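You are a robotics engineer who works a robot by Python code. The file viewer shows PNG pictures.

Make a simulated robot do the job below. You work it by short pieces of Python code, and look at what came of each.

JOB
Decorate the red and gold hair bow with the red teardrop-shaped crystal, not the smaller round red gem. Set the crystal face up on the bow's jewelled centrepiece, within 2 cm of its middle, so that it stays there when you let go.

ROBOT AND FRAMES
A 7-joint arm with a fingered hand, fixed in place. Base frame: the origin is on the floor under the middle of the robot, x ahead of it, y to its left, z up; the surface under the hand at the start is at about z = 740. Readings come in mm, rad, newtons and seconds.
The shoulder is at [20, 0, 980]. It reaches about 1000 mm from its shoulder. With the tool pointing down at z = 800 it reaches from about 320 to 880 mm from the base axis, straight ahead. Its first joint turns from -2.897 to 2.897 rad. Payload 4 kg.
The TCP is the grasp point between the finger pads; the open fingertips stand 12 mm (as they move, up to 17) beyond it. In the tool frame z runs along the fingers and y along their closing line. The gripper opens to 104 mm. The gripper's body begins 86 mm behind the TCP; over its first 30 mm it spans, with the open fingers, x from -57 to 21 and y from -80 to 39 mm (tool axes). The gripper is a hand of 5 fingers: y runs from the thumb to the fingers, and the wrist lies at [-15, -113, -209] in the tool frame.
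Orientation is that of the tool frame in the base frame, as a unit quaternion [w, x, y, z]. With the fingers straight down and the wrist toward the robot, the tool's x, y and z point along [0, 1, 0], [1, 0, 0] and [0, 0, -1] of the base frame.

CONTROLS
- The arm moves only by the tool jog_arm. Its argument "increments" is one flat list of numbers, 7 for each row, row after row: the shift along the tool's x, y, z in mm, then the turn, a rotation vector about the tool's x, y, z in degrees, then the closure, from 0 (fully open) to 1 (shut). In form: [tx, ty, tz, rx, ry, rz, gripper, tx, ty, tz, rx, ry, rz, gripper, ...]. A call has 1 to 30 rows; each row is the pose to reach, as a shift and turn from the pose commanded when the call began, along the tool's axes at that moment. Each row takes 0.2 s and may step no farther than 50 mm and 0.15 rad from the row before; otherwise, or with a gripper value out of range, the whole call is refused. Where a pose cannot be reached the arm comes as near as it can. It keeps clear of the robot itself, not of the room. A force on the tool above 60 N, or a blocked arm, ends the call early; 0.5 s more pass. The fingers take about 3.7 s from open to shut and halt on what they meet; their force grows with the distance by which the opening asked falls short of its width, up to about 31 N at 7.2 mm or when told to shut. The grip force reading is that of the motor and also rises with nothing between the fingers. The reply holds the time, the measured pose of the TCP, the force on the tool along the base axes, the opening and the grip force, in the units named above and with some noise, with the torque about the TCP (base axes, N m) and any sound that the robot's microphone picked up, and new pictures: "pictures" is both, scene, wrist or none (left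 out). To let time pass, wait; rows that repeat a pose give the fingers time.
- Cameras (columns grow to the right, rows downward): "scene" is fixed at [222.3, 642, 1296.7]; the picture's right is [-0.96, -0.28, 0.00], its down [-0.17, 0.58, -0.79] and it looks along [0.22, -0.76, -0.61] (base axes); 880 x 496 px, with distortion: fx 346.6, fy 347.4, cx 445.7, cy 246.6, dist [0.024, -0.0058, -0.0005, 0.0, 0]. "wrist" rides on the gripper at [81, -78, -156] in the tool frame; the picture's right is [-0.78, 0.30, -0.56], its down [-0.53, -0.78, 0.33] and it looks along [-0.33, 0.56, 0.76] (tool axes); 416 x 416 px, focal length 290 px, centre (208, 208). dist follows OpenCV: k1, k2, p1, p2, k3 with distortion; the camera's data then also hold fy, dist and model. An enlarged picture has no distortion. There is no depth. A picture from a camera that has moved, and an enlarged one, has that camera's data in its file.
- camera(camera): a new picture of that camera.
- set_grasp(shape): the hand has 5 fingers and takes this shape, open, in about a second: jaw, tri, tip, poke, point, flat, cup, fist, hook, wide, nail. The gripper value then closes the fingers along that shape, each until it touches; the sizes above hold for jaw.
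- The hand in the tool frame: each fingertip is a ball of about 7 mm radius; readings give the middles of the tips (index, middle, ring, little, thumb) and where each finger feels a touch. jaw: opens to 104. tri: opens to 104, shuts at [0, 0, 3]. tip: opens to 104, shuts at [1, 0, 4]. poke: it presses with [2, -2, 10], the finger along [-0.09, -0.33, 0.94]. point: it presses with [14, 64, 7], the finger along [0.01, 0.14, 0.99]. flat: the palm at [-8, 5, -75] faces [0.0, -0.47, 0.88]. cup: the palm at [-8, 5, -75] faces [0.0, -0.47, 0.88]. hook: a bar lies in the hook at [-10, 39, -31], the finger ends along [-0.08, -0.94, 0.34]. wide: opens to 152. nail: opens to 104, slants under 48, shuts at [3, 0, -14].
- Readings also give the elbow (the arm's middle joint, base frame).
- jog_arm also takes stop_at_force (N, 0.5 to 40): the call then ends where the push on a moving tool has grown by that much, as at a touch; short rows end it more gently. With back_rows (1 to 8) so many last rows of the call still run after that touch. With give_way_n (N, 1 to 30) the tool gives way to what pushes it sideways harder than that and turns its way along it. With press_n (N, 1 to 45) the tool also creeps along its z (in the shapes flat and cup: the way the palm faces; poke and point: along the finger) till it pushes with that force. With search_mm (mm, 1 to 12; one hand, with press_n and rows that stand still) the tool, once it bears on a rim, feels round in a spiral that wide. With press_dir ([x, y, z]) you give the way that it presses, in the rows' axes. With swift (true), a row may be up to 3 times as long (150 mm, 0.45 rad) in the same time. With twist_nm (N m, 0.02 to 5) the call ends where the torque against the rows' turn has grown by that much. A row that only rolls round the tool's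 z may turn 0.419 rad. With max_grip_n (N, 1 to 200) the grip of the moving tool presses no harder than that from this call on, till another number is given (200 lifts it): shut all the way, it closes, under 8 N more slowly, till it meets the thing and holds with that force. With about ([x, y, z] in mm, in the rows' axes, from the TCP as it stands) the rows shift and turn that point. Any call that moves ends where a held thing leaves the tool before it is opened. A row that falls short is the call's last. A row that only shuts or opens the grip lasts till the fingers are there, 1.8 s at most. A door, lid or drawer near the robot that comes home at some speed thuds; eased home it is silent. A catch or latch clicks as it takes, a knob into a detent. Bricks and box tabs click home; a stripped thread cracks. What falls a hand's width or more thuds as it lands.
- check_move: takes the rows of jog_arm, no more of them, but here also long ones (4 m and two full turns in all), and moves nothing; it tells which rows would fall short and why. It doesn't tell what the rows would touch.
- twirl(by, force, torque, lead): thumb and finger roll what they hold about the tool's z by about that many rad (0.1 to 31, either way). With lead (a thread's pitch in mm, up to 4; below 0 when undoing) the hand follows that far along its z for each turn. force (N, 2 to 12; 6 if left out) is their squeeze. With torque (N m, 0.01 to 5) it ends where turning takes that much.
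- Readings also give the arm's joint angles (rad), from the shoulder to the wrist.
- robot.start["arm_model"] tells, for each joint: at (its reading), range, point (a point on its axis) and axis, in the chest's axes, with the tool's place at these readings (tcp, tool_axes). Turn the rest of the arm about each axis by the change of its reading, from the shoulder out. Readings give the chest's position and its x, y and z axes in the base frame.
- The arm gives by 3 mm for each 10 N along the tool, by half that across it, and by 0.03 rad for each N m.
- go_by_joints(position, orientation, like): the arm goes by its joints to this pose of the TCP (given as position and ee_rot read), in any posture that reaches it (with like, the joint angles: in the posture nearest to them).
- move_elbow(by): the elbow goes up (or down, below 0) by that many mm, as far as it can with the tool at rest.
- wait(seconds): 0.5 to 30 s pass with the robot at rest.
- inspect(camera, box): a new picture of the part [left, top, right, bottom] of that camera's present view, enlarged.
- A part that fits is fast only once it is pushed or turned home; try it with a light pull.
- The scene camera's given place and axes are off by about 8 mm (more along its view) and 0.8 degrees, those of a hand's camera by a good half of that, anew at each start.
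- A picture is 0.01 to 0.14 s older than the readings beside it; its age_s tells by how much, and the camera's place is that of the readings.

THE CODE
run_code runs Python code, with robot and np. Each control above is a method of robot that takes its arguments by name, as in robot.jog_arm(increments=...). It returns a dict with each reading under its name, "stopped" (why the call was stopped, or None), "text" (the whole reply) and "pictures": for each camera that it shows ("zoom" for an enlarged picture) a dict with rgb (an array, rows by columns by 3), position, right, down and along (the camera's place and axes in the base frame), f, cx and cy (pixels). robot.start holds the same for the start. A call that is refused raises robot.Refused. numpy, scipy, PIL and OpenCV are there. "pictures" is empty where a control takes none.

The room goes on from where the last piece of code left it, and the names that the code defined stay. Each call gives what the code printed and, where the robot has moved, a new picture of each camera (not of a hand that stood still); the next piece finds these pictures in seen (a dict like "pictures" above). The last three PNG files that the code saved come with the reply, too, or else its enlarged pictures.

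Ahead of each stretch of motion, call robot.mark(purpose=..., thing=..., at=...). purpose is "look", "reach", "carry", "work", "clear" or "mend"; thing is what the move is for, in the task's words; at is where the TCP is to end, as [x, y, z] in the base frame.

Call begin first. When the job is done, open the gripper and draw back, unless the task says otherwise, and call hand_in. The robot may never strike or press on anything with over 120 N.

Request:
begin()

```text
The code runs in /workdir/runs/start0.
t: 0.0
position: [397.8, -152.7, 1029.4]
ee_rot: [0.0, 0.707, 0.707, 0.0]
force: [0.6, 0.2, 0.9]
wrist_torque: [-0.02, 0.01, 0.01]
finger_gap: 103.7
finger_force: 0.1
shape: jaw
fingertips: [[6.1, 57.9, 3.1], [-11.0, 59.3, 3.9], [-27.8, 59.2, -0.8], [-43.2, 57.6, -18.8], [0.2, -59.2, 1.8]]
joint angles: [-0.867, -0.426, -1.131, 2.012, -0.272, 0.7, -0.197]
elbow: [-82.4, -118.6, 1327.6]
chest position: [-0.4, 0.1, 980.7]
chest axes: [[1.0, -0.0002, 0.0], [0.0002, 1.0, 0.0], [0.0, 0.0, 1.0]]
at 0 s; pictures: scene, wrist
```

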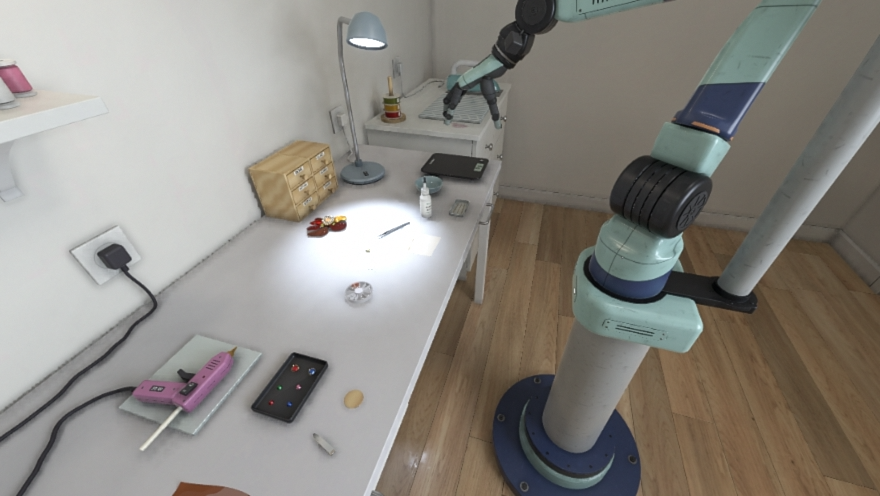

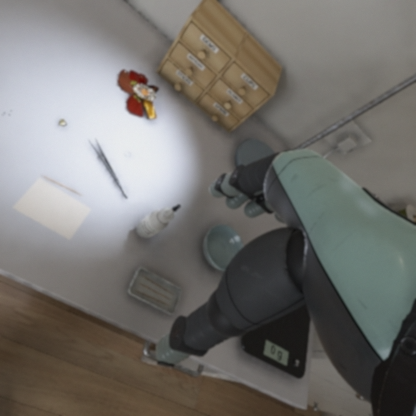

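```python
from PIL import Image
print(robot.start.keys())
print(robot.start['arm_model'])
def zoom(cam, box, name):
    r = robot.inspect(camera=cam, box=box)
    p = r['pictures']['zoom']
    Image.fromarray(p['rgb']).save(name)
    print({k:v for k,v in p.items() if k!='rgb'}, p['rgb'].shape)
    return p
z1=zoom('scene',[240,340,340,430],'z1.png')
z2=zoom('scene',[295,195,365,255],'z2.png')
z3=zoom('scene',[110,320,280,460],'z3.png')
```

```text
dict_keys(['stopped', 'text', 't', 'position', 'ee_rot', 'force', 'wrist_torque', 'finger_gap', 'finger_force', 'shape', 'fingertips', 'joint angles', 'elbow', 'chest position', 'chest axes', 'pictures', 'arm_model'])
{'at': [-0.86656, -0.42656, -1.13028, 2.01306, -0.27297, 0.7004, -0.19792], 'range': [[-2.86234, 2.86234], [-1.46608, 2.05949], [-2.56563, 2.56563], [0.03491, 2.6529], [-2.86234, 2.86234], [-2.00713, 2.00713], [-3.00197, 3.00197]], 'point': [[20.0, 0.0, -190.0], [20.0, 0.0, 0.0], [-10.5, -36.0, 103.8], [-81.8, -119.8, 345.9], [35.5, -135.3, 318.0], [284.8, -168.1, 258.5], [327.0, -168.1, 202.6]], 'axis': [[0.0, 0.0, -1.0], [-0.7622, 0.6474, 0.0], [-0.2679, -0.3154, 0.9104], [0.2082, 0.9036, 0.3743], [0.9648, -0.127, -0.2302], [0.1572, 0.9805, 0.1182], [0.6019, -0.0002, -0.7986]], 'slides': [False, False, False, False, False, False, False], 'tcp': [398.3, -153.1, 49.3], 'tool_axes': [[0.0002, 1.0, -0.0002], [1.0, -0.0002, 0.0001], [0.0001, -0.0002, -1.0]]}
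{'position': array([ 222.3,  642. , 1296.7]), 'right': array([-0.9601, -0.2797,  0.    ]), 'down': array([-0.17  ,  0.5833, -0.7943]), 'along': array([ 0.2222, -0.7626, -0.6076]), 'f': 1931.9, 'cx': 1300.5, 'cy': -515.3, 'age_s': 0.049} (497, 880, 3)
{'position': array([ 222.3,  642. , 1296.7]), 'right': array([-0.9601, -0.2797,  0.    ]), 'down': array([-0.17  ,  0.5833, -0.7943]), 'along': array([ 0.2222, -0.7626, -0.6076]), 'f': 2883.7, 'cx': 1399.1, 'cy': 427.5, 'age_s': 0.049} (497, 880, 3)
{'position': array([ 222.3,  642. , 1296.7]), 'right': array([-0.9601, -0.2797,  0.    ]), 'down': array([-0.17  ,  0.5833, -0.7943]), 'along': array([ 0.2222, -0.7626, -0.6076]), 'f': 1245.6, 'cx': 1327.2, 'cy': -259.4, 'age_s': 0.049} (497, 880, 3)
at 0 s; pictures: z1.png, z2.png, z3.png
```

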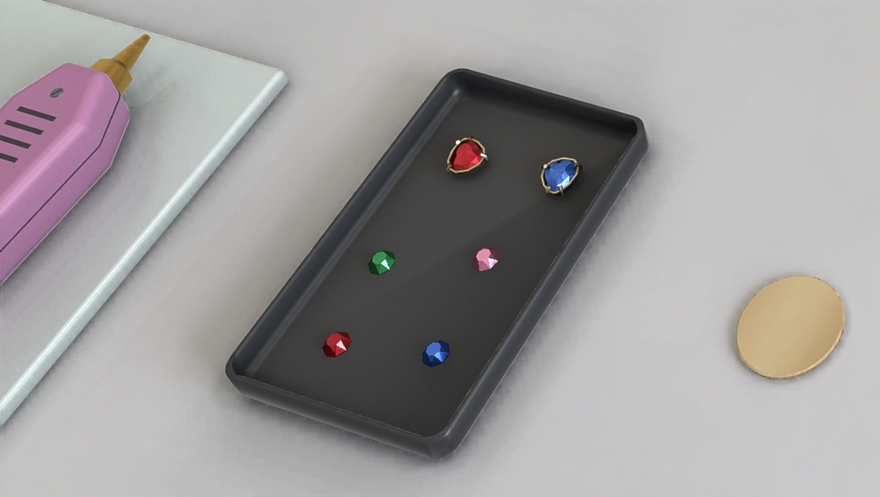

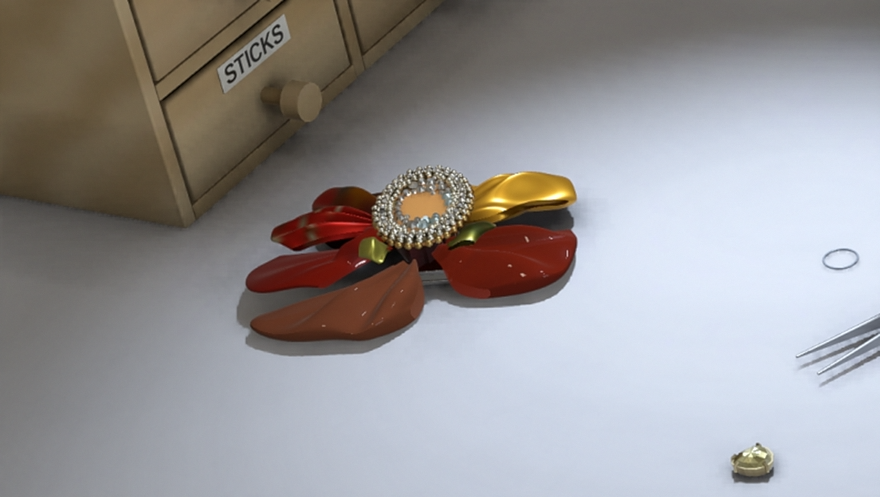

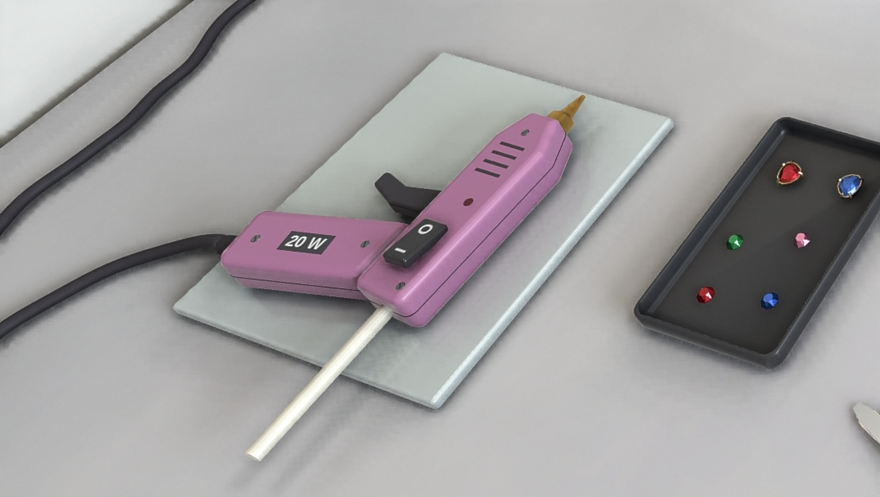

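```python
z4=zoom('scene',[283,358,309,378],'z4.png')
z5=zoom('scene',[315,208,345,232],'z5.png')
z6=zoom('wrist',[103,60,173,130],'z6.png')
```

```text
{'position': array([ 222.3,  642. , 1296.7]), 'right': array([-0.9601, -0.2797,  0.    ]), 'down': array([-0.17  ,  0.5833, -0.7943]), 'along': array([ 0.2222, -0.7626, -0.6076]), 'f': 5538.2, 'cx': 2816.5, 'cy': -1675.3, 'age_s': 0.049} (497, 880, 3)
{'position': array([ 222.3,  642. , 1296.7]), 'right': array([-0.9601, -0.2797,  0.    ]), 'down': array([-0.17  ,  0.5833, -0.7943]), 'along': array([ 0.2222, -0.7626, -0.6076]), 'f': 5538.2, 'cx': 2283.4, 'cy': 671.4, 'age_s': 0.049} (497, 880, 3)
{'position': array([ 319.5,  -72.5, 1184.8]), 'right': array([ 0.296 , -0.7763,  0.5565]), 'down': array([-0.7778, -0.5341, -0.3313]), 'along': array([ 0.5545, -0.3348, -0.7618]), 'f': 1720.7, 'cx': 624.0, 'cy': 879.5, 'age_s': 0.034} (416, 416, 3)
at 0 s; pictures: z4.png, z5.png, z6.png
```

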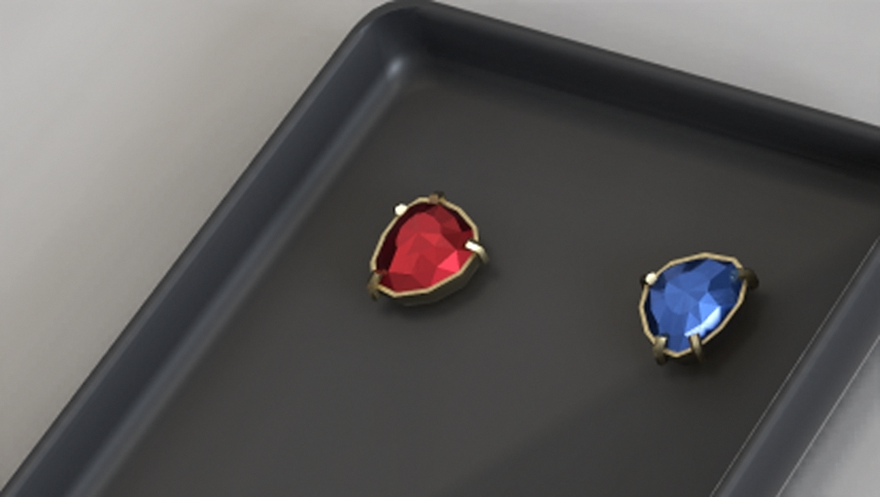

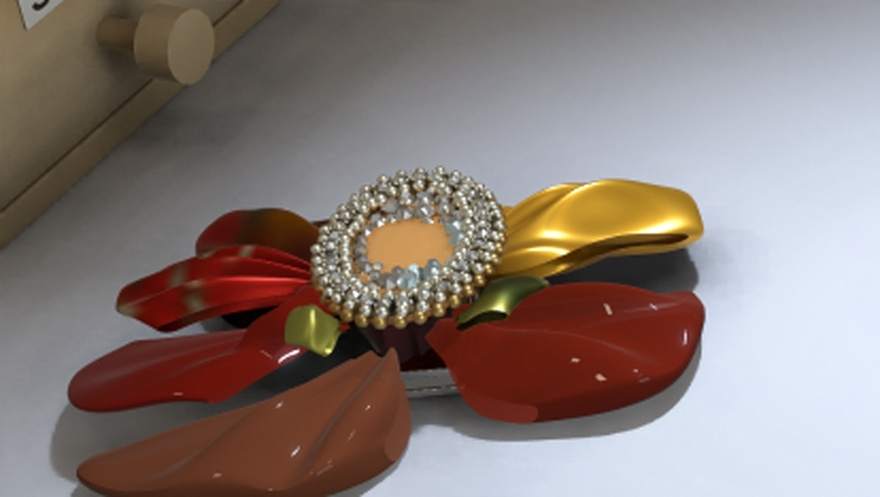

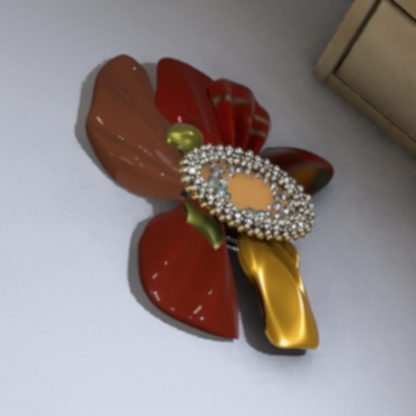

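```python
def ray(p,u,v):
    d = p['along']+p['right']*(u-p['cx'])/p['f']+p['down']*(v-p['cy'])/p.get('fy',p['f'])
    return np.array(p['position'],float), d/np.linalg.norm(d)
def onz(p,u,v,z):
    o,d=ray(p,u,v); return o+d*(z-o[2])/d[2]
def tri(*rs):
    A=np.zeros((3,3));b=np.zeros(3)
    for o,d in rs:
        M=np.eye(3)-np.outer(d,d);A+=M;b+=M@o
    x=np.linalg.solve(A,b)
    return x,[np.round((np.eye(3)-np.outer(d,d))@(o-x),1) for o,d in rs]
def proj(p,X):
    d=np.array(X)-p['position'];z=d@p['along']
    return p['cx']+p['f']*(d@p['right'])/z, p['cy']+p.get('fy',p['f'])*(d@p['down'])/z
np.set_printoptions(precision=3,suppress=True)
print(tri(ray(z5,408,243),ray(z6,250,191)))
for z in (742,746):
  print('crystal',onz(z4,425,248,z),'prongs',[onz(z4,*q,z) for q in [(374,283),(401,210),(436,197),(476,247)]])
  print('blue',onz(z4,692,303,z))
print('tray',[onz(z1,*q,750) for q in [(455,68),(645,120),(440,445),(226,372)]])
z7=zoom('wrist',[40,100,140,200],'z7.png')
z8=zoom('scene',[355,205,445,265],'z8.png')
z9=zoom('scene',[240,130,350,230],'z9.png')
```

```text
(array([763.173, -46.129, 769.551]), [array([ 0., -0.,  0.]), array([-0.,  0., -0.])])
crystal [585.061 366.2   742.   ] prongs [array([587.861, 371.668, 742.   ]), array([590.679, 362.726, 742.   ]), array([587.874, 360.145, 742.   ]), array([579.587, 364.472, 742.   ])]
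blue [551.994 363.855 742.   ]
crystal [582.445 368.189 746.   ] prongs [array([585.225, 373.618, 746.   ]), array([588.022, 364.74 , 746.   ]), array([585.237, 362.178, 746.   ]), array([577.011, 366.473, 746.   ])]
blue [549.617 365.86  746.   ]
tray [array([603.613, 342.612, 750.   ]), array([531.933, 342.549, 750.   ]), array([530.624, 452.169, 750.   ]), array([603.544, 451.337, 750.   ])]
{'position': array([ 319.5,  -72.5, 1184.8]), 'right': array([ 0.296, -0.776,  0.556]), 'down': array([-0.778, -0.534, -0.331]), 'along': array([ 0.554, -0.335, -0.762]), 'f': 1204.5, 'cx': 698.9, 'cy': 449.3, 'age_s': 0.034} (416, 416, 3)
{'position': array([ 222.3,  642. , 1296.7]), 'right': array([-0.96, -0.28,  0.  ]), 'down': array([-0.17 ,  0.583, -0.794]), 'along': array([ 0.222, -0.763, -0.608]), 'f': 2879.8, 'cx': 818.9, 'cy': 344.7, 'age_s': 0.049} (497, 880, 3)
{'position': array([ 222.3,  642. , 1296.7]), 'right': array([-0.96, -0.28,  0.  ]), 'down': array([-0.17 ,  0.583, -0.794]), 'along': array([ 0.222, -0.763, -0.608]), 'f': 1734.8, 'cx': 1189.0, 'cy': 579.2, 'age_s': 0.049} (497, 880, 3)
at 0 s; pictures: z7.png, z8.png, z9.png
```

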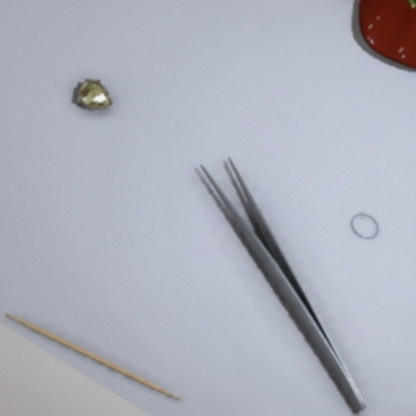

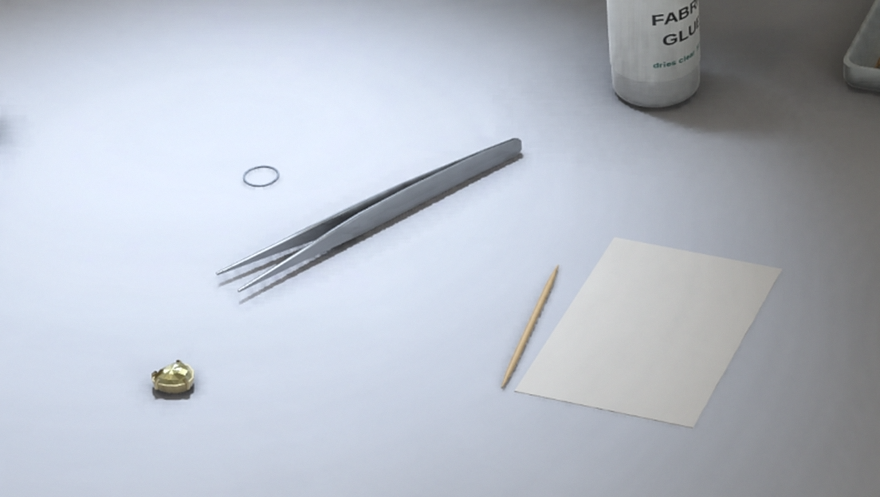

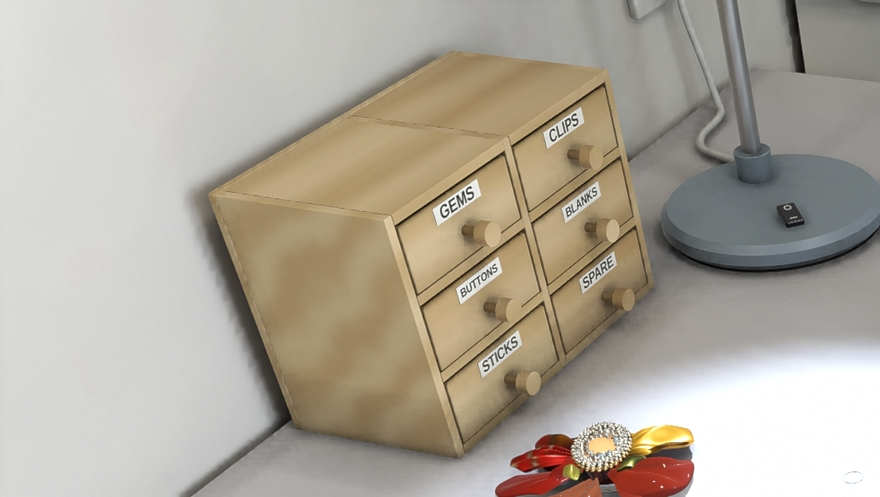

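```python
pairs={'ring':((261,176),(364.5,226)),'tw1':((217,273),(229,157)),'tw2':((238,291),(201,165)),'pick1':((558,265),(180,399)),'pick2':((502,389),(5,315)),'gem':((174,372),(94,94))}
for k,(a,b) in pairs.items(): print(k,tri(ray(z8,*a),ray(z7,*b)))
print('box',[onz(z9,*q,740) for q in [(462,457),(655,288),(293,427)]])
for z in (850,860,870,880): print(z,onz(z9,390,217,z))
za=zoom('scene',[310,0,420,190],'za.png')
zb=zoom('scene',[420,20,560,140],'zb.png')
zc=zoom('wrist',[130,120,400,390],'zc.png')
```

```text
ring (array([631.546, -82.812, 749.825]), [array([-1.1, -0. , -0.8]), array([1.1, 0. , 0.8])])
tw1 (array([620.302, -25.534, 751.567]), [array([-1.3, -0. , -0.9]), array([1.3, 0. , 0.9])])
tw2 (array([610.1  , -19.361, 750.804]), [array([-1.3, -0. , -0.9]), array([1.3, 0. , 0.9])])
pick1 (array([518.685, -63.007, 749.805]), [array([-2.6, -0.1, -1.2]), array([2.6, 0.1, 1.2])])
pick2 (array([513.932,  -0.727, 746.564]), [array([-2.4, -0.1, -1.1]), array([2.4, 0.1, 1.1])])
gem (array([610.241,  25.099, 750.884]), [array([-1. , -0. , -0.7]), array([1. , 0. , 0.7])])
box [array([864.65, -50.76, 740.  ]), array([ 863.514, -267.011,  740.   ]), array([980.893, -50.69 , 740.   ])]
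850 [ 930.011 -122.008  850.   ]
860 [ 914.168 -104.904  860.   ]
870 [898.325 -87.801 870.   ]
880 [882.482 -70.698 880.   ]
{'position': array([ 222.3,  642. , 1296.7]), 'right': array([-0.96, -0.28,  0.  ]), 'down': array([-0.17 ,  0.583, -0.794]), 'along': array([ 0.222, -0.763, -0.608]), 'f': 921.8, 'cx': 653.4, 'cy': 646.7, 'age_s': 0.049} (497, 880, 3)
{'position': array([ 222.3,  642. , 1296.7]), 'right': array([-0.96, -0.28,  0.  ]), 'down': array([-0.17 ,  0.583, -0.794]), 'along': array([ 0.222, -0.763, -0.608]), 'f': 1460.4, 'cx': 254.3, 'cy': 942.9, 'age_s': 0.049} (497, 880, 3)
{'position': array([ 319.5,  -72.5, 1184.8]), 'right': array([ 0.296, -0.776,  0.556]), 'down': array([-0.778, -0.534, -0.331]), 'along': array([ 0.554, -0.335, -0.762]), 'f': 446.1, 'cx': 120.2, 'cy': 135.6, 'age_s': 0.034} (416, 416, 3)
at 0 s; pictures: za.png, zb.png, zc.png
```

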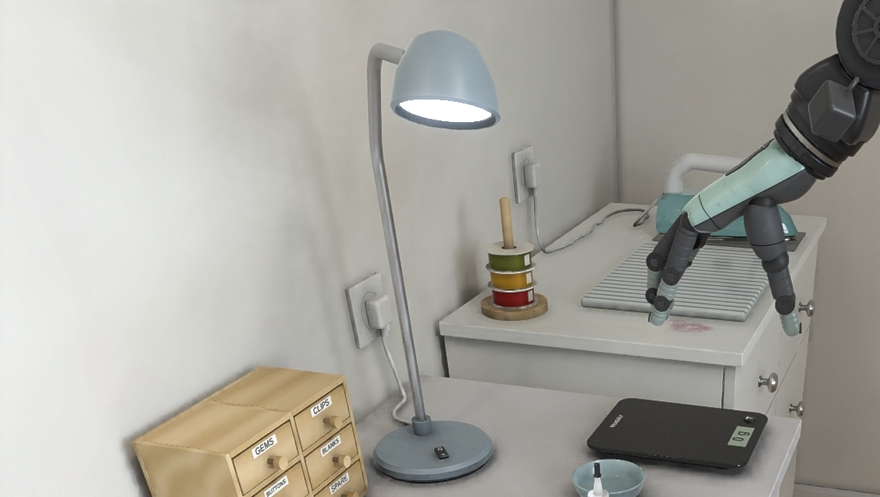

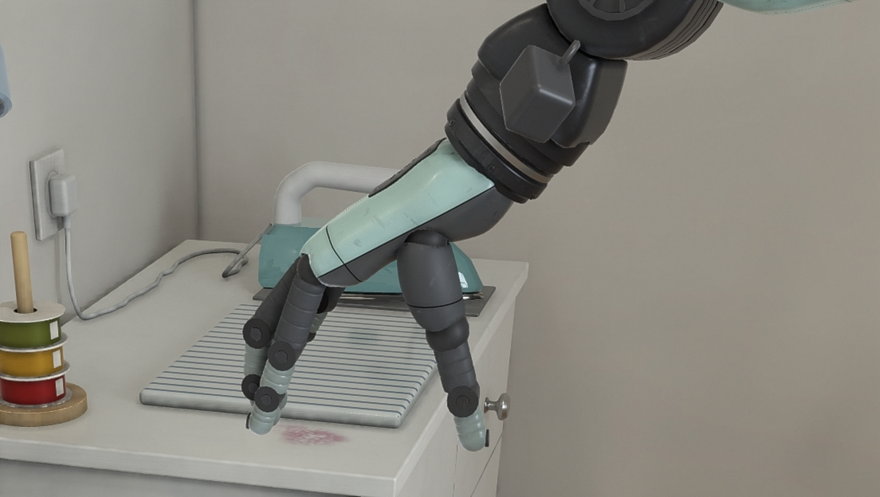

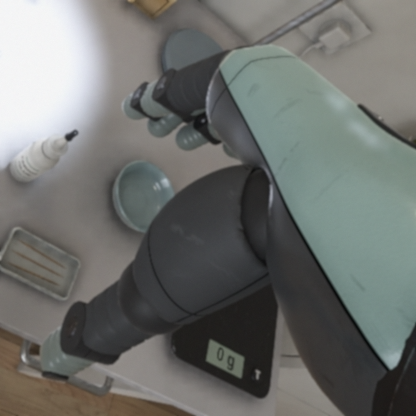

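```python
import cv2
def topview(p,c,z,half=15,s=20,name='top.png',grid=5):
    n=int(2*half*s)
    jj,ii=np.meshgrid(np.arange(n),np.arange(n))
    X=np.stack([c[0]+half-ii/s, c[1]+half-jj/s, np.full(ii.shape,z,float)],-1)  # up=+x, left=+y
    d=X-p['position'];zz=d@p['along']
    u=p['cx']+p['f']*(d@p['right'])/zz; v=p['cy']+p['f']*(d@p['down'])/zz
    im=cv2.remap(p['rgb'],u.astype('f4'),v.astype('f4'),cv2.INTER_CUBIC)
    im=np.ascontiguousarray(im)
    ov=im.copy()
    for x in np.arange(np.ceil((c[0]-half)/grid)*grid,c[0]+half,grid):
        i=int((c[0]+half-x)*s);cv2.line(ov,(0,i),(n,i),(0,255,255),1);cv2.putText(ov,'%d'%x,(2,i-2),0,0.45,(255,255,0),1)
    for y in np.arange(np.ceil((c[1]-half)/grid)*grid,c[1]+half,grid):
        j=int((c[1]+half-y)*s);cv2.line(ov,(j,0),(j,n),(0,255,255),1);cv2.putText(ov,'%d'%y,(j+2,12),0,0.45,(255,255,0),1)
    im=cv2.addWeighted(im,0.55,ov,0.45,0)
    if name: Image.fromarray(im).save(name)
    return im
topview(z4,[582,368],746,name='t1.png')
topview(z1,[570,400],746,half=70,s=5,name='t2.png',grid=10)
topview(z5,[763,-46],770,half=30,s=10,name='t3.png');
```

```text
at 0 s; pictures: t1.png, t2.png, t3.png
```

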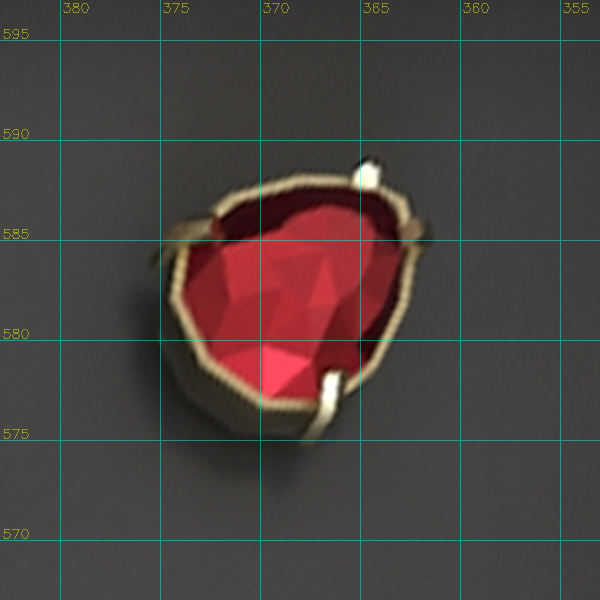

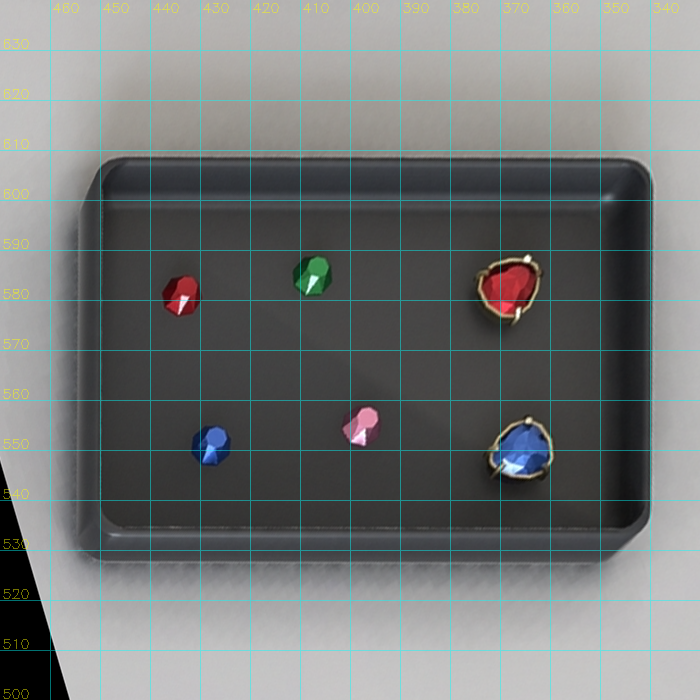

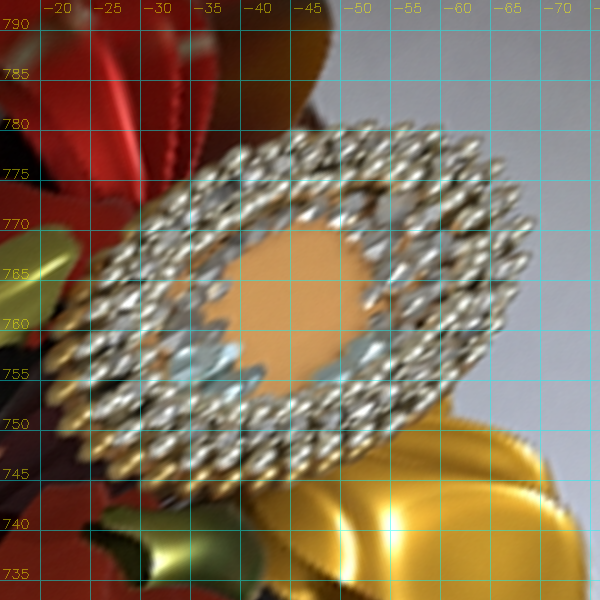

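```python
from scipy.spatial.transform import Rotation as Rot
R0=np.array([[0,1,0],[1,0,0],[0,0,-1.]]).T
def Ryaw(a): return Rot.from_euler('z',a,degrees=True).as_matrix()@R0
def qR(q): return Rot.from_quat([q[1],q[2],q[3],q[0]]).as_matrix()
cmd={'p':np.array([398.,-153.,1029.5]),'R':R0.copy(),'g':0.0}
def rows_for(poses,base=None):
    base=base or cmd
    out=[]
    for p,R,g in poses:
        out+=list(base['R'].T@(np.array(p)-base['p']))+list(Rot.from_matrix(base['R'].T@R).as_rotvec(degrees=True))+[float(g)]
    return [float(x) for x in out]
def ease(t): return t*t*(3-2*t)
r=robot.check_move(increments=rows_for([([582,368,830],Ryaw(48),.8),([582,368,735],Ryaw(48),.8),([582,368,830],Ryaw(48),.8),([763,-46,830],Ryaw(10),.8),([763,-46,755],Ryaw(10),.8)]))
print(r['text'])
print('lamp base',onz(za,433,450,750),'pole foot',onz(za,422,432,755))
for y in (-400,-300,-250,-200,-150):
    o,d=ray(za,445,112);print('lamp head',o+d*(y-o[1])/d[1])
Rs=qR(robot.start['ee_rot'])
for t in robot.start['fingertips']:
    X=np.array(robot.start['position'])+Rs@np.array(t); print(t,np.round(proj(zb,X),1),np.round(proj(zc,X),1))
zd=zoom('scene',[435,95,510,135],'zd.png')
ze=zoom('wrist',[130,315,200,385],'ze.png')
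zf=zoom('wrist',[200,160,270,230],'zf.png')
```

```text
every row is in reach
fingertips at the last pose, as now bent (base frame): [[819.0, -30.0, 752.0], [823.0, -47.0, 751.0], [826.0, -64.0, 755.0], [827.0, -79.0, 774.0], [705.0, -56.0, 753.0]]
lamp base [ 831.302 -381.494  750.   ] pole foot [ 866.82  -419.676  755.   ]
lamp head [ 762.39  -400.    1149.236]
lamp head [ 710.558 -300.    1163.388]
lamp head [ 684.642 -250.    1170.464]
lamp head [ 658.726 -200.    1177.54 ]
lamp head [ 632.81  -150.    1184.616]
[6.1, 57.9, 3.1] [248. 434.] [139.6 107.7]
[-11.0, 59.3, 3.9] [254.2 425.6] [164.9 124.8]
[-27.8, 59.2, -0.8] [262.5 408.3] [194.8 139.4]
[-43.2, 57.6, -18.8] [272.6 368.7] [241.5 146.6]
[0.2, -59.2, 1.8] [457.3 448.1] [ 64.2 362.6]
{'position': array([ 222.3,  642. , 1296.7]), 'right': array([-0.96, -0.28,  0.  ]), 'down': array([-0.17 ,  0.583, -0.794]), 'along': array([ 0.222, -0.763, -0.608]), 'f': 4078.3, 'cx': 125.8, 'cy': 1786.4, 'age_s': 0.049} (497, 880, 3)
{'position': array([ 319.5,  -72.5, 1184.8]), 'right': array([ 0.296, -0.776,  0.556]), 'down': array([-0.778, -0.534, -0.331]), 'along': array([ 0.554, -0.335, -0.762]), 'f': 1720.7, 'cx': 463.5, 'cy': -635.9, 'age_s': 0.034} (416, 416, 3)
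{'position': array([ 319.5,  -72.5, 1184.8]), 'right': array([ 0.296, -0.776,  0.556]), 'down': array([-0.778, -0.534, -0.331]), 'along': array([ 0.554, -0.335, -0.762]), 'f': 1720.7, 'cx': 47.5, 'cy': 285.3, 'age_s': 0.034} (416, 416, 3)
at 0 s; pictures: scene, wrist, zd.png, ze.png, zf.png
```

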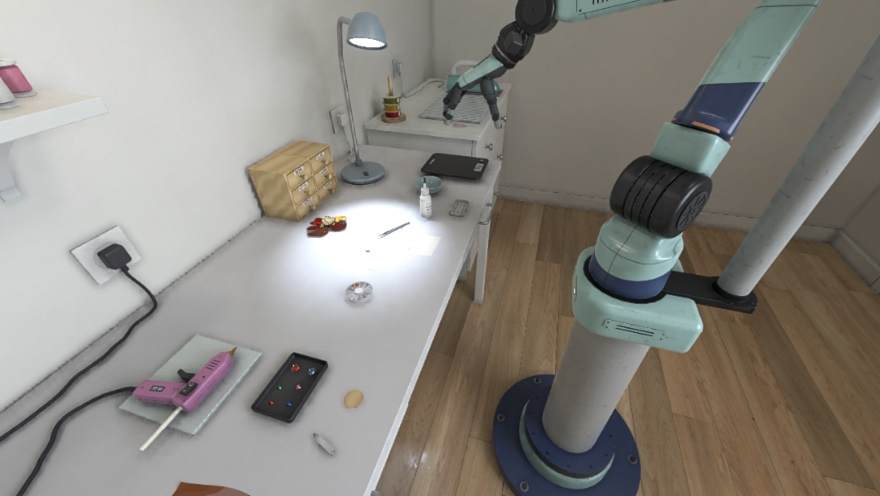

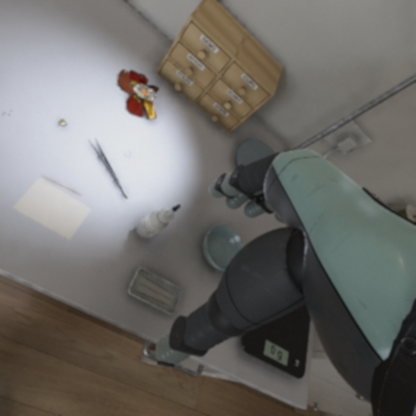

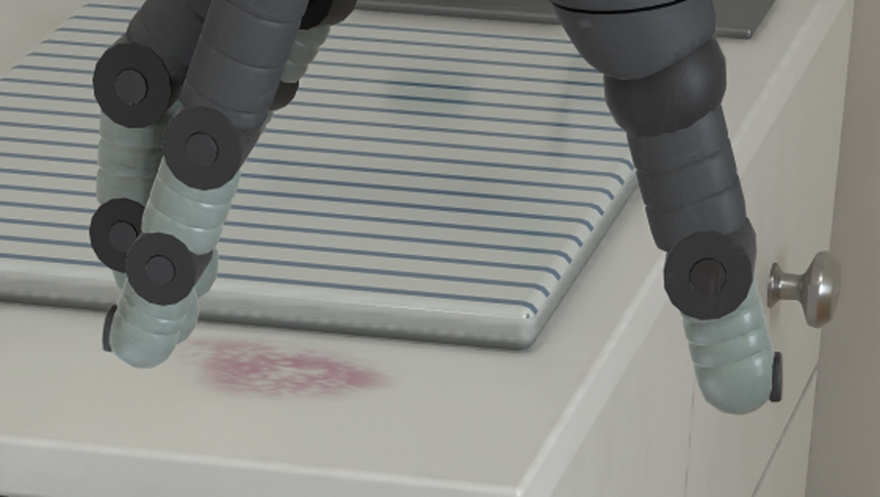

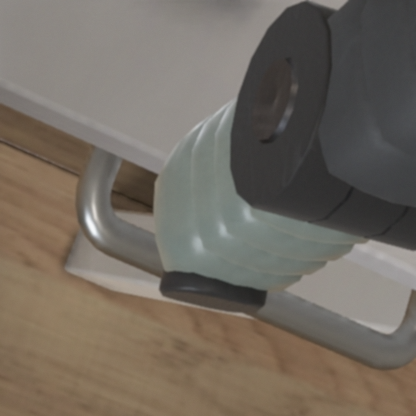

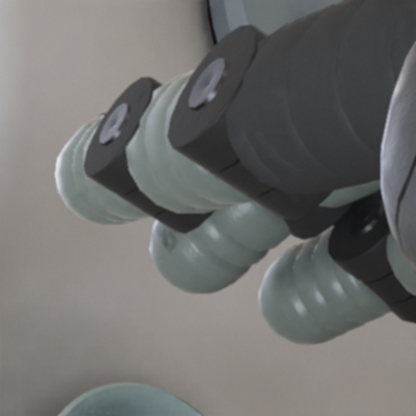

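```python
log=[]
def run(poses,**kw):
    r=robot.jog_arm(increments=rows_for(poses),**kw)
    p,R,g=poses[-1]
    cmd.update(p=np.array(p,float),R=R.copy(),g=g)
    log.append(r); print(r['text']); return r
robot.mark(purpose='reach',thing='red teardrop-shaped crystal',at=[582,368,800])
r=robot.set_grasp(shape='nail'); print(r['text'])
p0=cmd['p'].copy(); p3=np.array([582,368,800.]); p1=p0+np.array([70,200,-10]); p2=p3+np.array([-10,-30,130])
N=24;poses=[]
for i in range(1,N+1):
    s=ease(i/N)
    p=(1-s)**3*p0+3*(1-s)**2*s*p1+3*(1-s)*s*s*p2+s**3*p3
    poses.append((p,Ryaw(48*s),min(0.8,0.8*i/(N-5))))
print(max(np.linalg.norm(poses[i+1][0]-poses[i][0]) for i in range(N-1)))
rA=run(poses)
```

```text
t: 0.9
position: [397.8, -152.6, 1029.4]
ee_rot: [0.0, 0.707, 0.707, 0.0]
force: [-0.1, 0.9, 0.5]
wrist_torque: [0.01, 0.03, 0.0]
finger_gap: 102.8
finger_force: 0.1
shape: nail
fingertips: [[1.3, 58.2, 3.0], [-9.2, -3.8, -43.0], [-25.0, -7.1, -50.3], [-36.2, -9.6, -54.8], [0.2, -59.2, 1.8]]
joint angles: [-0.866, -0.426, -1.129, 2.012, -0.274, 0.7, -0.197]
elbow: [-82.4, -118.6, 1327.6]
chest position: [-0.4, 0.1, 980.7]
chest axes: [[1.0, 0.0, 0.0], [0.0, 1.0, 0.0], [0.0, 0.0, 1.0]]
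44.043095369524806
t: 6.1
position: [583.2, 368.0, 799.4]
ee_rot: [0.001, 0.361, 0.933, -0.002]
force: [-0.1, 0.6, 0.1]
wrist_torque: [-0.04, 0.01, 0.0]
finger_gap: 19.5
finger_force: 0.0
shape: nail
fingertips: [[2.0, 16.6, -13.6], [-8.5, -4.0, -47.7], [-25.6, -6.9, -55.0], [-36.4, -7.7, -62.6], [2.5, -17.8, -14.5]]
joint angles: [-0.812, 0.848, -0.473, 1.449, 1.187, 0.525, -1.196]
elbow: [217.7, 207.5, 1230.1]
joints allow a turn about the tool's z of: [2.618, -1.92]
chest position: [-0.4, 0.1, 980.7]
chest axes: [[1.0, 0.0, 0.0], [0.0, 1.0, 0.0], [0.0, 0.0, 1.0]]
at 6 s; pictures: scene, wrist
```

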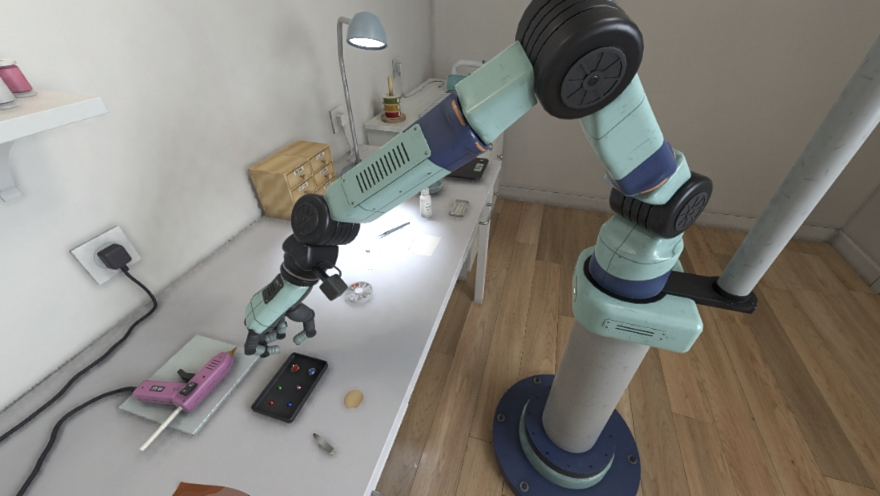

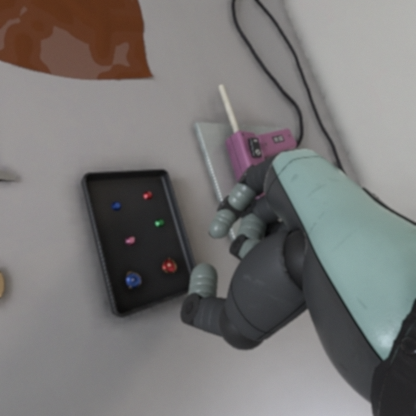

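```python
a1=zoom('scene',[238,305,332,385],'a1.png')
a2=zoom('wrist',[115,215,185,295],'a2.png')
a3=zoom('wrist',[170,205,260,305],'a3.png')
```

```text
{'position': array([ 222.3,  642. , 1296.7]), 'right': array([-0.96, -0.28,  0.  ]), 'down': array([-0.17 ,  0.583, -0.794]), 'along': array([ 0.222, -0.763, -0.608]), 'f': 2168.6, 'cx': 1438.2, 'cy': -362.1, 'age_s': 0.029} (497, 880, 3)
{'position': array([470.4, 365.2, 957. ]), 'right': array([ 0.775, -0.298,  0.557]), 'down': array([-0.126, -0.937, -0.327]), 'along': array([ 0.619,  0.183, -0.764]), 'f': 1505.6, 'cx': 509.6, 'cy': -36.4, 'age_s': 0.047} (416, 416, 3)
{'position': array([470.4, 365.2, 957. ]), 'right': array([ 0.775, -0.298,  0.557]), 'down': array([-0.126, -0.937, -0.327]), 'along': array([ 0.619,  0.183, -0.764]), 'f': 1204.5, 'cx': 178.9, 'cy': 12.5, 'age_s': 0.047} (416, 416, 3)
at 6 s; pictures: a1.png, a2.png, a3.png
```

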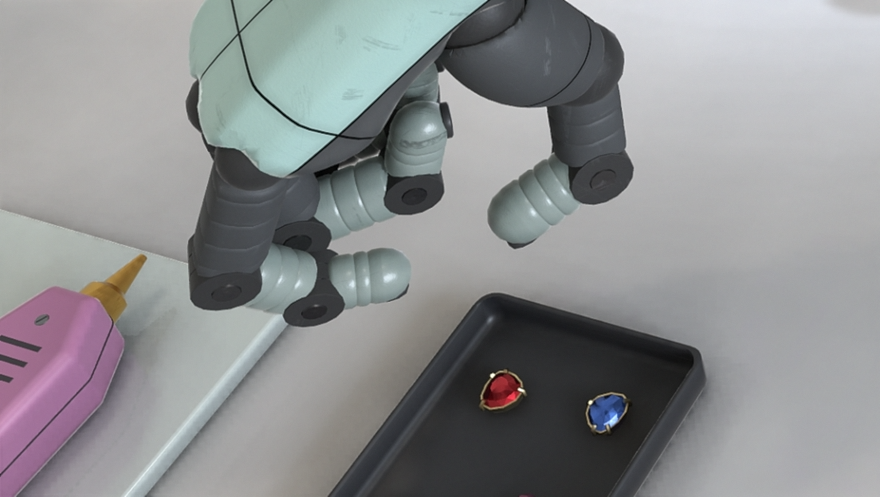

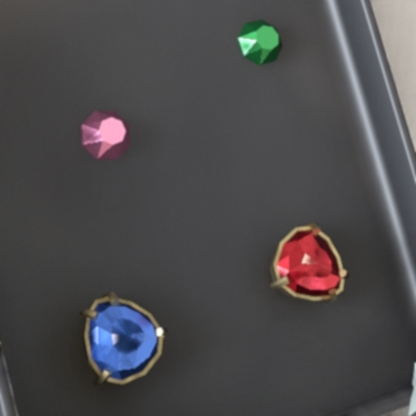

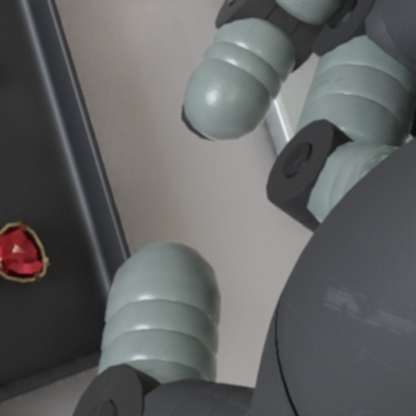

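```python
a4=zoom('scene',[255,325,315,360],'a4.png')
a5=zoom('wrist',[105,180,175,250],'a5.png')
a6=zoom('wrist',[65,160,215,325],'a6.png')
```

```text
{'position': array([ 222.3,  642. , 1296.7]), 'right': array([-0.96, -0.28,  0.  ]), 'down': array([-0.17 ,  0.583, -0.794]), 'along': array([ 0.222, -0.763, -0.608]), 'f': 4942.5, 'cx': 2716.3, 'cy': -1107.6, 'age_s': 0.029} (497, 880, 3)
{'position': array([470.4, 365.2, 957. ]), 'right': array([ 0.775, -0.298,  0.557]), 'down': array([-0.126, -0.937, -0.327]), 'along': array([ 0.619,  0.183, -0.764]), 'f': 1720.7, 'cx': 612.1, 'cy': 166.4, 'age_s': 0.047} (416, 416, 3)
{'position': array([470.4, 365.2, 957. ]), 'right': array([ 0.775, -0.298,  0.557]), 'down': array([-0.126, -0.937, -0.327]), 'along': array([ 0.619,  0.183, -0.764]), 'f': 730.0, 'cx': 379.4, 'cy': 121.0, 'age_s': 0.047} (416, 416, 3)
at 6 s; pictures: a4.png, a5.png, a6.png
```

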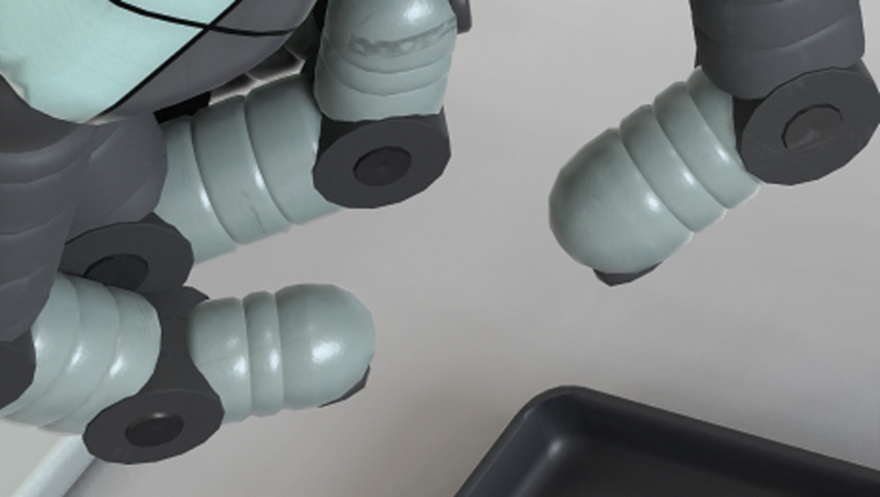

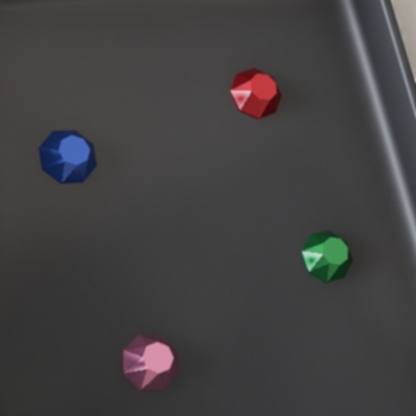

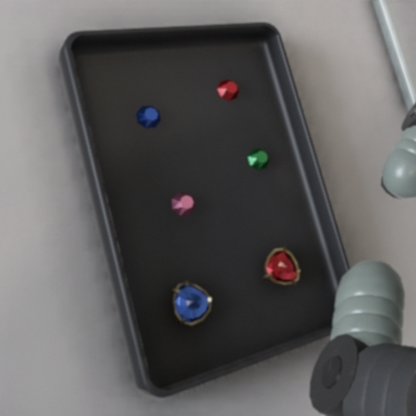

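```python
from scipy.optimize import least_squares
S=robot.start
def pose(r): return np.array(r['position'],float), qR(r['ee_rot'])
def corr(p,x,r=None):
    q=dict(p); C=np.stack([p['right'],p['down'],p['along']],1)
    dx=x[:6] if r is None else x[6:12]
    C2=C@Rot.from_rotvec(dx[3:],degrees=True).as_matrix()
    q['position']=p['position']+C@dx[:3]; q['right'],q['down'],q['along']=C2.T
    return q
W=True
pts={}
for k,(a,b) in pairs.items(): pts[k]=[(z8,None,a),(z7,W,b)]
pts['bow']=[(z5,None,(408,243)),(z6,W,(250,191))]
pts['rp1']=[(z4,None,(376,279)),(a2,W,(314,230))]
pts['rp2']=[(z4,None,(401,210)),(a2,W,(343,273))]
pts['rp3']=[(z4,None,(436,197)),(a2,W,(333,295))]
pts['rp4']=[(z4,None,(475,246)),(a2,W,(281,282))]
pts['bp1']=[(z4,None,(650,278)),(a2,W,(160,332))]
pts['bp2']=[(z4,None,(743,273)),(a2,W,(104,376))]
pts['bp3']=[(z4,None,(696,343)),(a2,W,(91,314))]
pts['bp4']=[(z4,None,(660,345)),(a2,W,(114,299))]
pts['pink']=[(z1,None,(484.5,254.5)),(a5,W,(158,355.5))]
pts['green']=[(z1,None,(379.5,257)),(a5,W,(335,250))]
pts['red']=[(z1,None,(334,340)),(a5,W,(264,87))]
pts['blue']=[(z1,None,(433.5,349)),(a5,W,(74,150))]
def tipw(r,i): p,R=pose(r); return p+R@np.array(r['fingertips'][i])
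known=[(tipw(S,0),zd,None,(143,336)),(tipw(S,4),zd,None,(735,377)),(tipw(S,0),zf,W,(106,173)),(tipw(S,1),zf,W,(198,245)),(tipw(S,2),zf,W,(308,295)),
(tipw(rA,0),a4,None,(314,345)),(tipw(rA,4),a4,None,(617,207)),(tipw(rA,0),a3,W,(226,98)),(tipw(rA,4),a3,W,(164,298))]
def solve():
    keys=list(pts)
    X0=np.concatenate([tri(*[ray(p,*uv) for p,w,uv in pts[k]])[0] for k in keys])
    def res(x,show=False):
        out=list(x[:3]/np.array([5,5,9]))+list(x[3:6]/0.55)+list(x[6:9]/np.array([3,3,5]))+list(x[9:12]/0.35)
        def e(X,p,w,uv,s):
            q=corr(p,x,w); d=(X-q['position'])@q['along']
            return (np.array(proj(q,X))-uv)*d/p['f']/s
        for i,k in enumerate(keys):
            X=x[12+3*i:15+3*i]
            s=0.8 if k in('bow','gem','pick1','pick2') else 0.4
            es=[e(X,p,w,uv,s) for p,w,uv in pts[k]]
            for a in es: out+=list(a)
            if show: print(k,X.round(1),[list((a*s).round(1)) for a in es])
        for X,p,w,uv in known:
            a=e(X,p,w,uv,0.7); out+=list(a)
            if show: print('known',X.round(1),w,(a*.7).round(1))
        return np.array(out)
    s=least_squares(res,np.r_[np.zeros(12),X0],loss='soft_l1',f_scale=2)
    print(s.x[:12]); res(s.x,True)
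    return s.x[:12],{k:s.x[12+3*i:15+3*i] for i,k in enumerate(keys)}
np.set_printoptions(legacy='1.25') if np.__version__>='2' else None
cx_,P=solve()
```

```text
[-2.093  0.209  6.399 -0.192 -0.349  0.003  1.747  0.917 -6.549  0.007
  0.098 -0.056]
ring [639.2 -83.5 742.4] [[0.0, 0.0], [0.0, -0.0]]
tw1 [626.6 -24.6 745.7] [[-0.1, -0.1], [-0.1, 0.1]]
tw2 [616.1 -18.2 745.1] [[0.0, 0.0], [0.0, -0.0]]
pick1 [524.1 -63.  742.8] [[-0.1, -0.0], [-0.0, 0.1]]
pick2 [518.3   1.  741.3] [[0.1, 0.1], [0.1, -0.1]]
gem [615.4  27.2 746.3] [[0.3, 0.2], [0.2, -0.3]]
bow [771.6 -45.7 763.9] [[-0.1, -0.1], [-0.1, 0.1]]
rp1 [587.4 376.  747.9] [[0.1, 0.0], [0.1, -0.0]]
rp2 [589.6 368.2 748.7] [[-0.1, -0.0], [-0.1, 0.0]]
rp3 [587.2 365.3 748.1] [[-0.0, -0.0], [-0.0, 0.0]]
rp4 [579.  369.6 748.4] [[0.0, 0.0], [0.0, -0.0]]
bp1 [557.9 367.6 748.4] [[0.0, 0.0], [0.0, -0.0]]
bp2 [548.5 364.  748.1] [[0.1, 0.0], [0.1, -0.1]]
bp3 [548.8 372.9 747.8] [[0.0, 0.0], [0.0, -0.0]]
bp4 [552.7 374.  747.5] [[-0.1, -0.0], [-0.0, 0.0]]
pink [559.  398.6 747.2] [[-0.2, -0.1], [-0.2, 0.1]]
green [588.9 408.5 747.4] [[0.0, 0.0], [0.0, -0.0]]
red [585.3 434.4 746.6] [[-0.1, -0.0], [-0.1, 0.0]]
blue [555.3 428.5 746.6] [[0.0, 0.0], [0.0, -0.0]]
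known [ 455.7 -146.6 1026.3] None [0.1 0.3]
known [ 338.6 -152.5 1027.6] None [-0.1 -0.3]
known [ 455.7 -146.6 1026.3] True [-0.2  0.1]
known [ 457.1 -163.7 1025.5] True [ 0.2 -0.9]
known [ 457.  -180.5 1030.2] True [ 0.5 -0.2]
known [592.9 381.7 812.9] None [-0.  -0.4]
known [569.4 356.6 813.9] None [0.2 0.6]
known [592.9 381.7 812.9] True [0.1 1.4]
known [569.4 356.6 813.9] True [-0.3 -0.1]
at 6 s; pictures: none, as the robot has not moved
```

```python
C=lambda p,w=None: corr(p,cx_,w)
i1=topview(C(z4),[584,371],747.3,half=12,s=20,name=None); i2=topview(C(a2,W),[584,371],747.3,half=12,s=20,name=None)
Image.fromarray(np.hstack([i1,i2])).save('t1.png')
i1=topview(C(z1),[575,385],752,half=50,s=6,name=None,grid=10); i2=topview(C(a6,W),[575,385],752,half=50,s=6,name=None,grid=10)
Image.fromarray(np.clip(np.hstack([i1,i2])*1.4,0,255).astype('u1')).save('t2.png')
def planeview(p,o,ex,ey,xr,yr,s=8,grid=10):
    nx=int((xr[1]-xr[0])*s);ny=int((yr[1]-yr[0])*s)
    jj,ii=np.meshgrid(np.arange(nx),np.arange(ny))
    X=o+(xr[0]+jj[...,None]/s)*ex+(yr[0]+ii[...,None]/s)*ey
    d=X-p['position'];zz=d@p['along']
    u=p['cx']+p['f']*(d@p['right'])/zz; v=p['cy']+p['f']*(d@p['down'])/zz
    im=np.ascontiguousarray(cv2.remap(p['rgb'],u.astype('f4'),v.astype('f4'),cv2.INTER_CUBIC));ov=im.copy()
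    for x in np.arange(np.ceil(xr[0]/grid)*grid,xr[1],grid):
        j=int((x-xr[0])*s);cv2.line(ov,(j,0),(j,ny),(0,255,255),1);cv2.putText(ov,'%d'%x,(j+2,12),0,0.45,(255,255,0),1)
    for y in np.arange(np.ceil(yr[0]/grid)*grid,yr[1],grid):
        i=int((y-yr[0])*s);cv2.line(ov,(0,i),(nx,i),(0,255,255),1);cv2.putText(ov,'%d'%y,(2,i-2),0,0.45,(255,255,0),1)
    return cv2.addWeighted(im,0.55,ov,0.45,0)
pA,RA=pose(rA)
Image.fromarray(planeview(C(a1),pA+RA[:,0]*2.3,RA[:,1],RA[:,2],(-55,70),(-60,15),s=7)).save('t3.png')
print('index DIP side',RA.T@(tri(ray(C(a4),155,428),ray(C(a3,W),228,-3))[0]-pA))
print('thumb IP side',RA.T@(tri(ray(C(a4),813,128),ray(C(a3,W),104,412))[0]-pA))
for n,a,b in [('c1',(228,368),(272,26)),('c2',(441,441),(72,36)),('c3',(641,122),(156,390))]:
    print(n,tri(ray(C(z1),*a),ray(C(a6,W),*b)))
```

```text
index DIP side [  9.475  33.1   -17.403]
thumb IP side [ 11.066 -40.199 -24.867]
c1 (array([603.403, 453.083, 754.535]), [array([0.2, 0. , 0.1]), array([-0.2, -0. , -0.1])])
c2 (array([533.987, 453.297, 752.926]), [array([-0.9, -0.3, -0.4]), array([0.9, 0.3, 0.4])])
c3 (array([533.821, 348.439, 755.034]), [array([-0.2, -0.1, -0.1]), array([0.2, 0.1, 0.1])])
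at 6 s; pictures: t1.png, t2.png, t3.png
```

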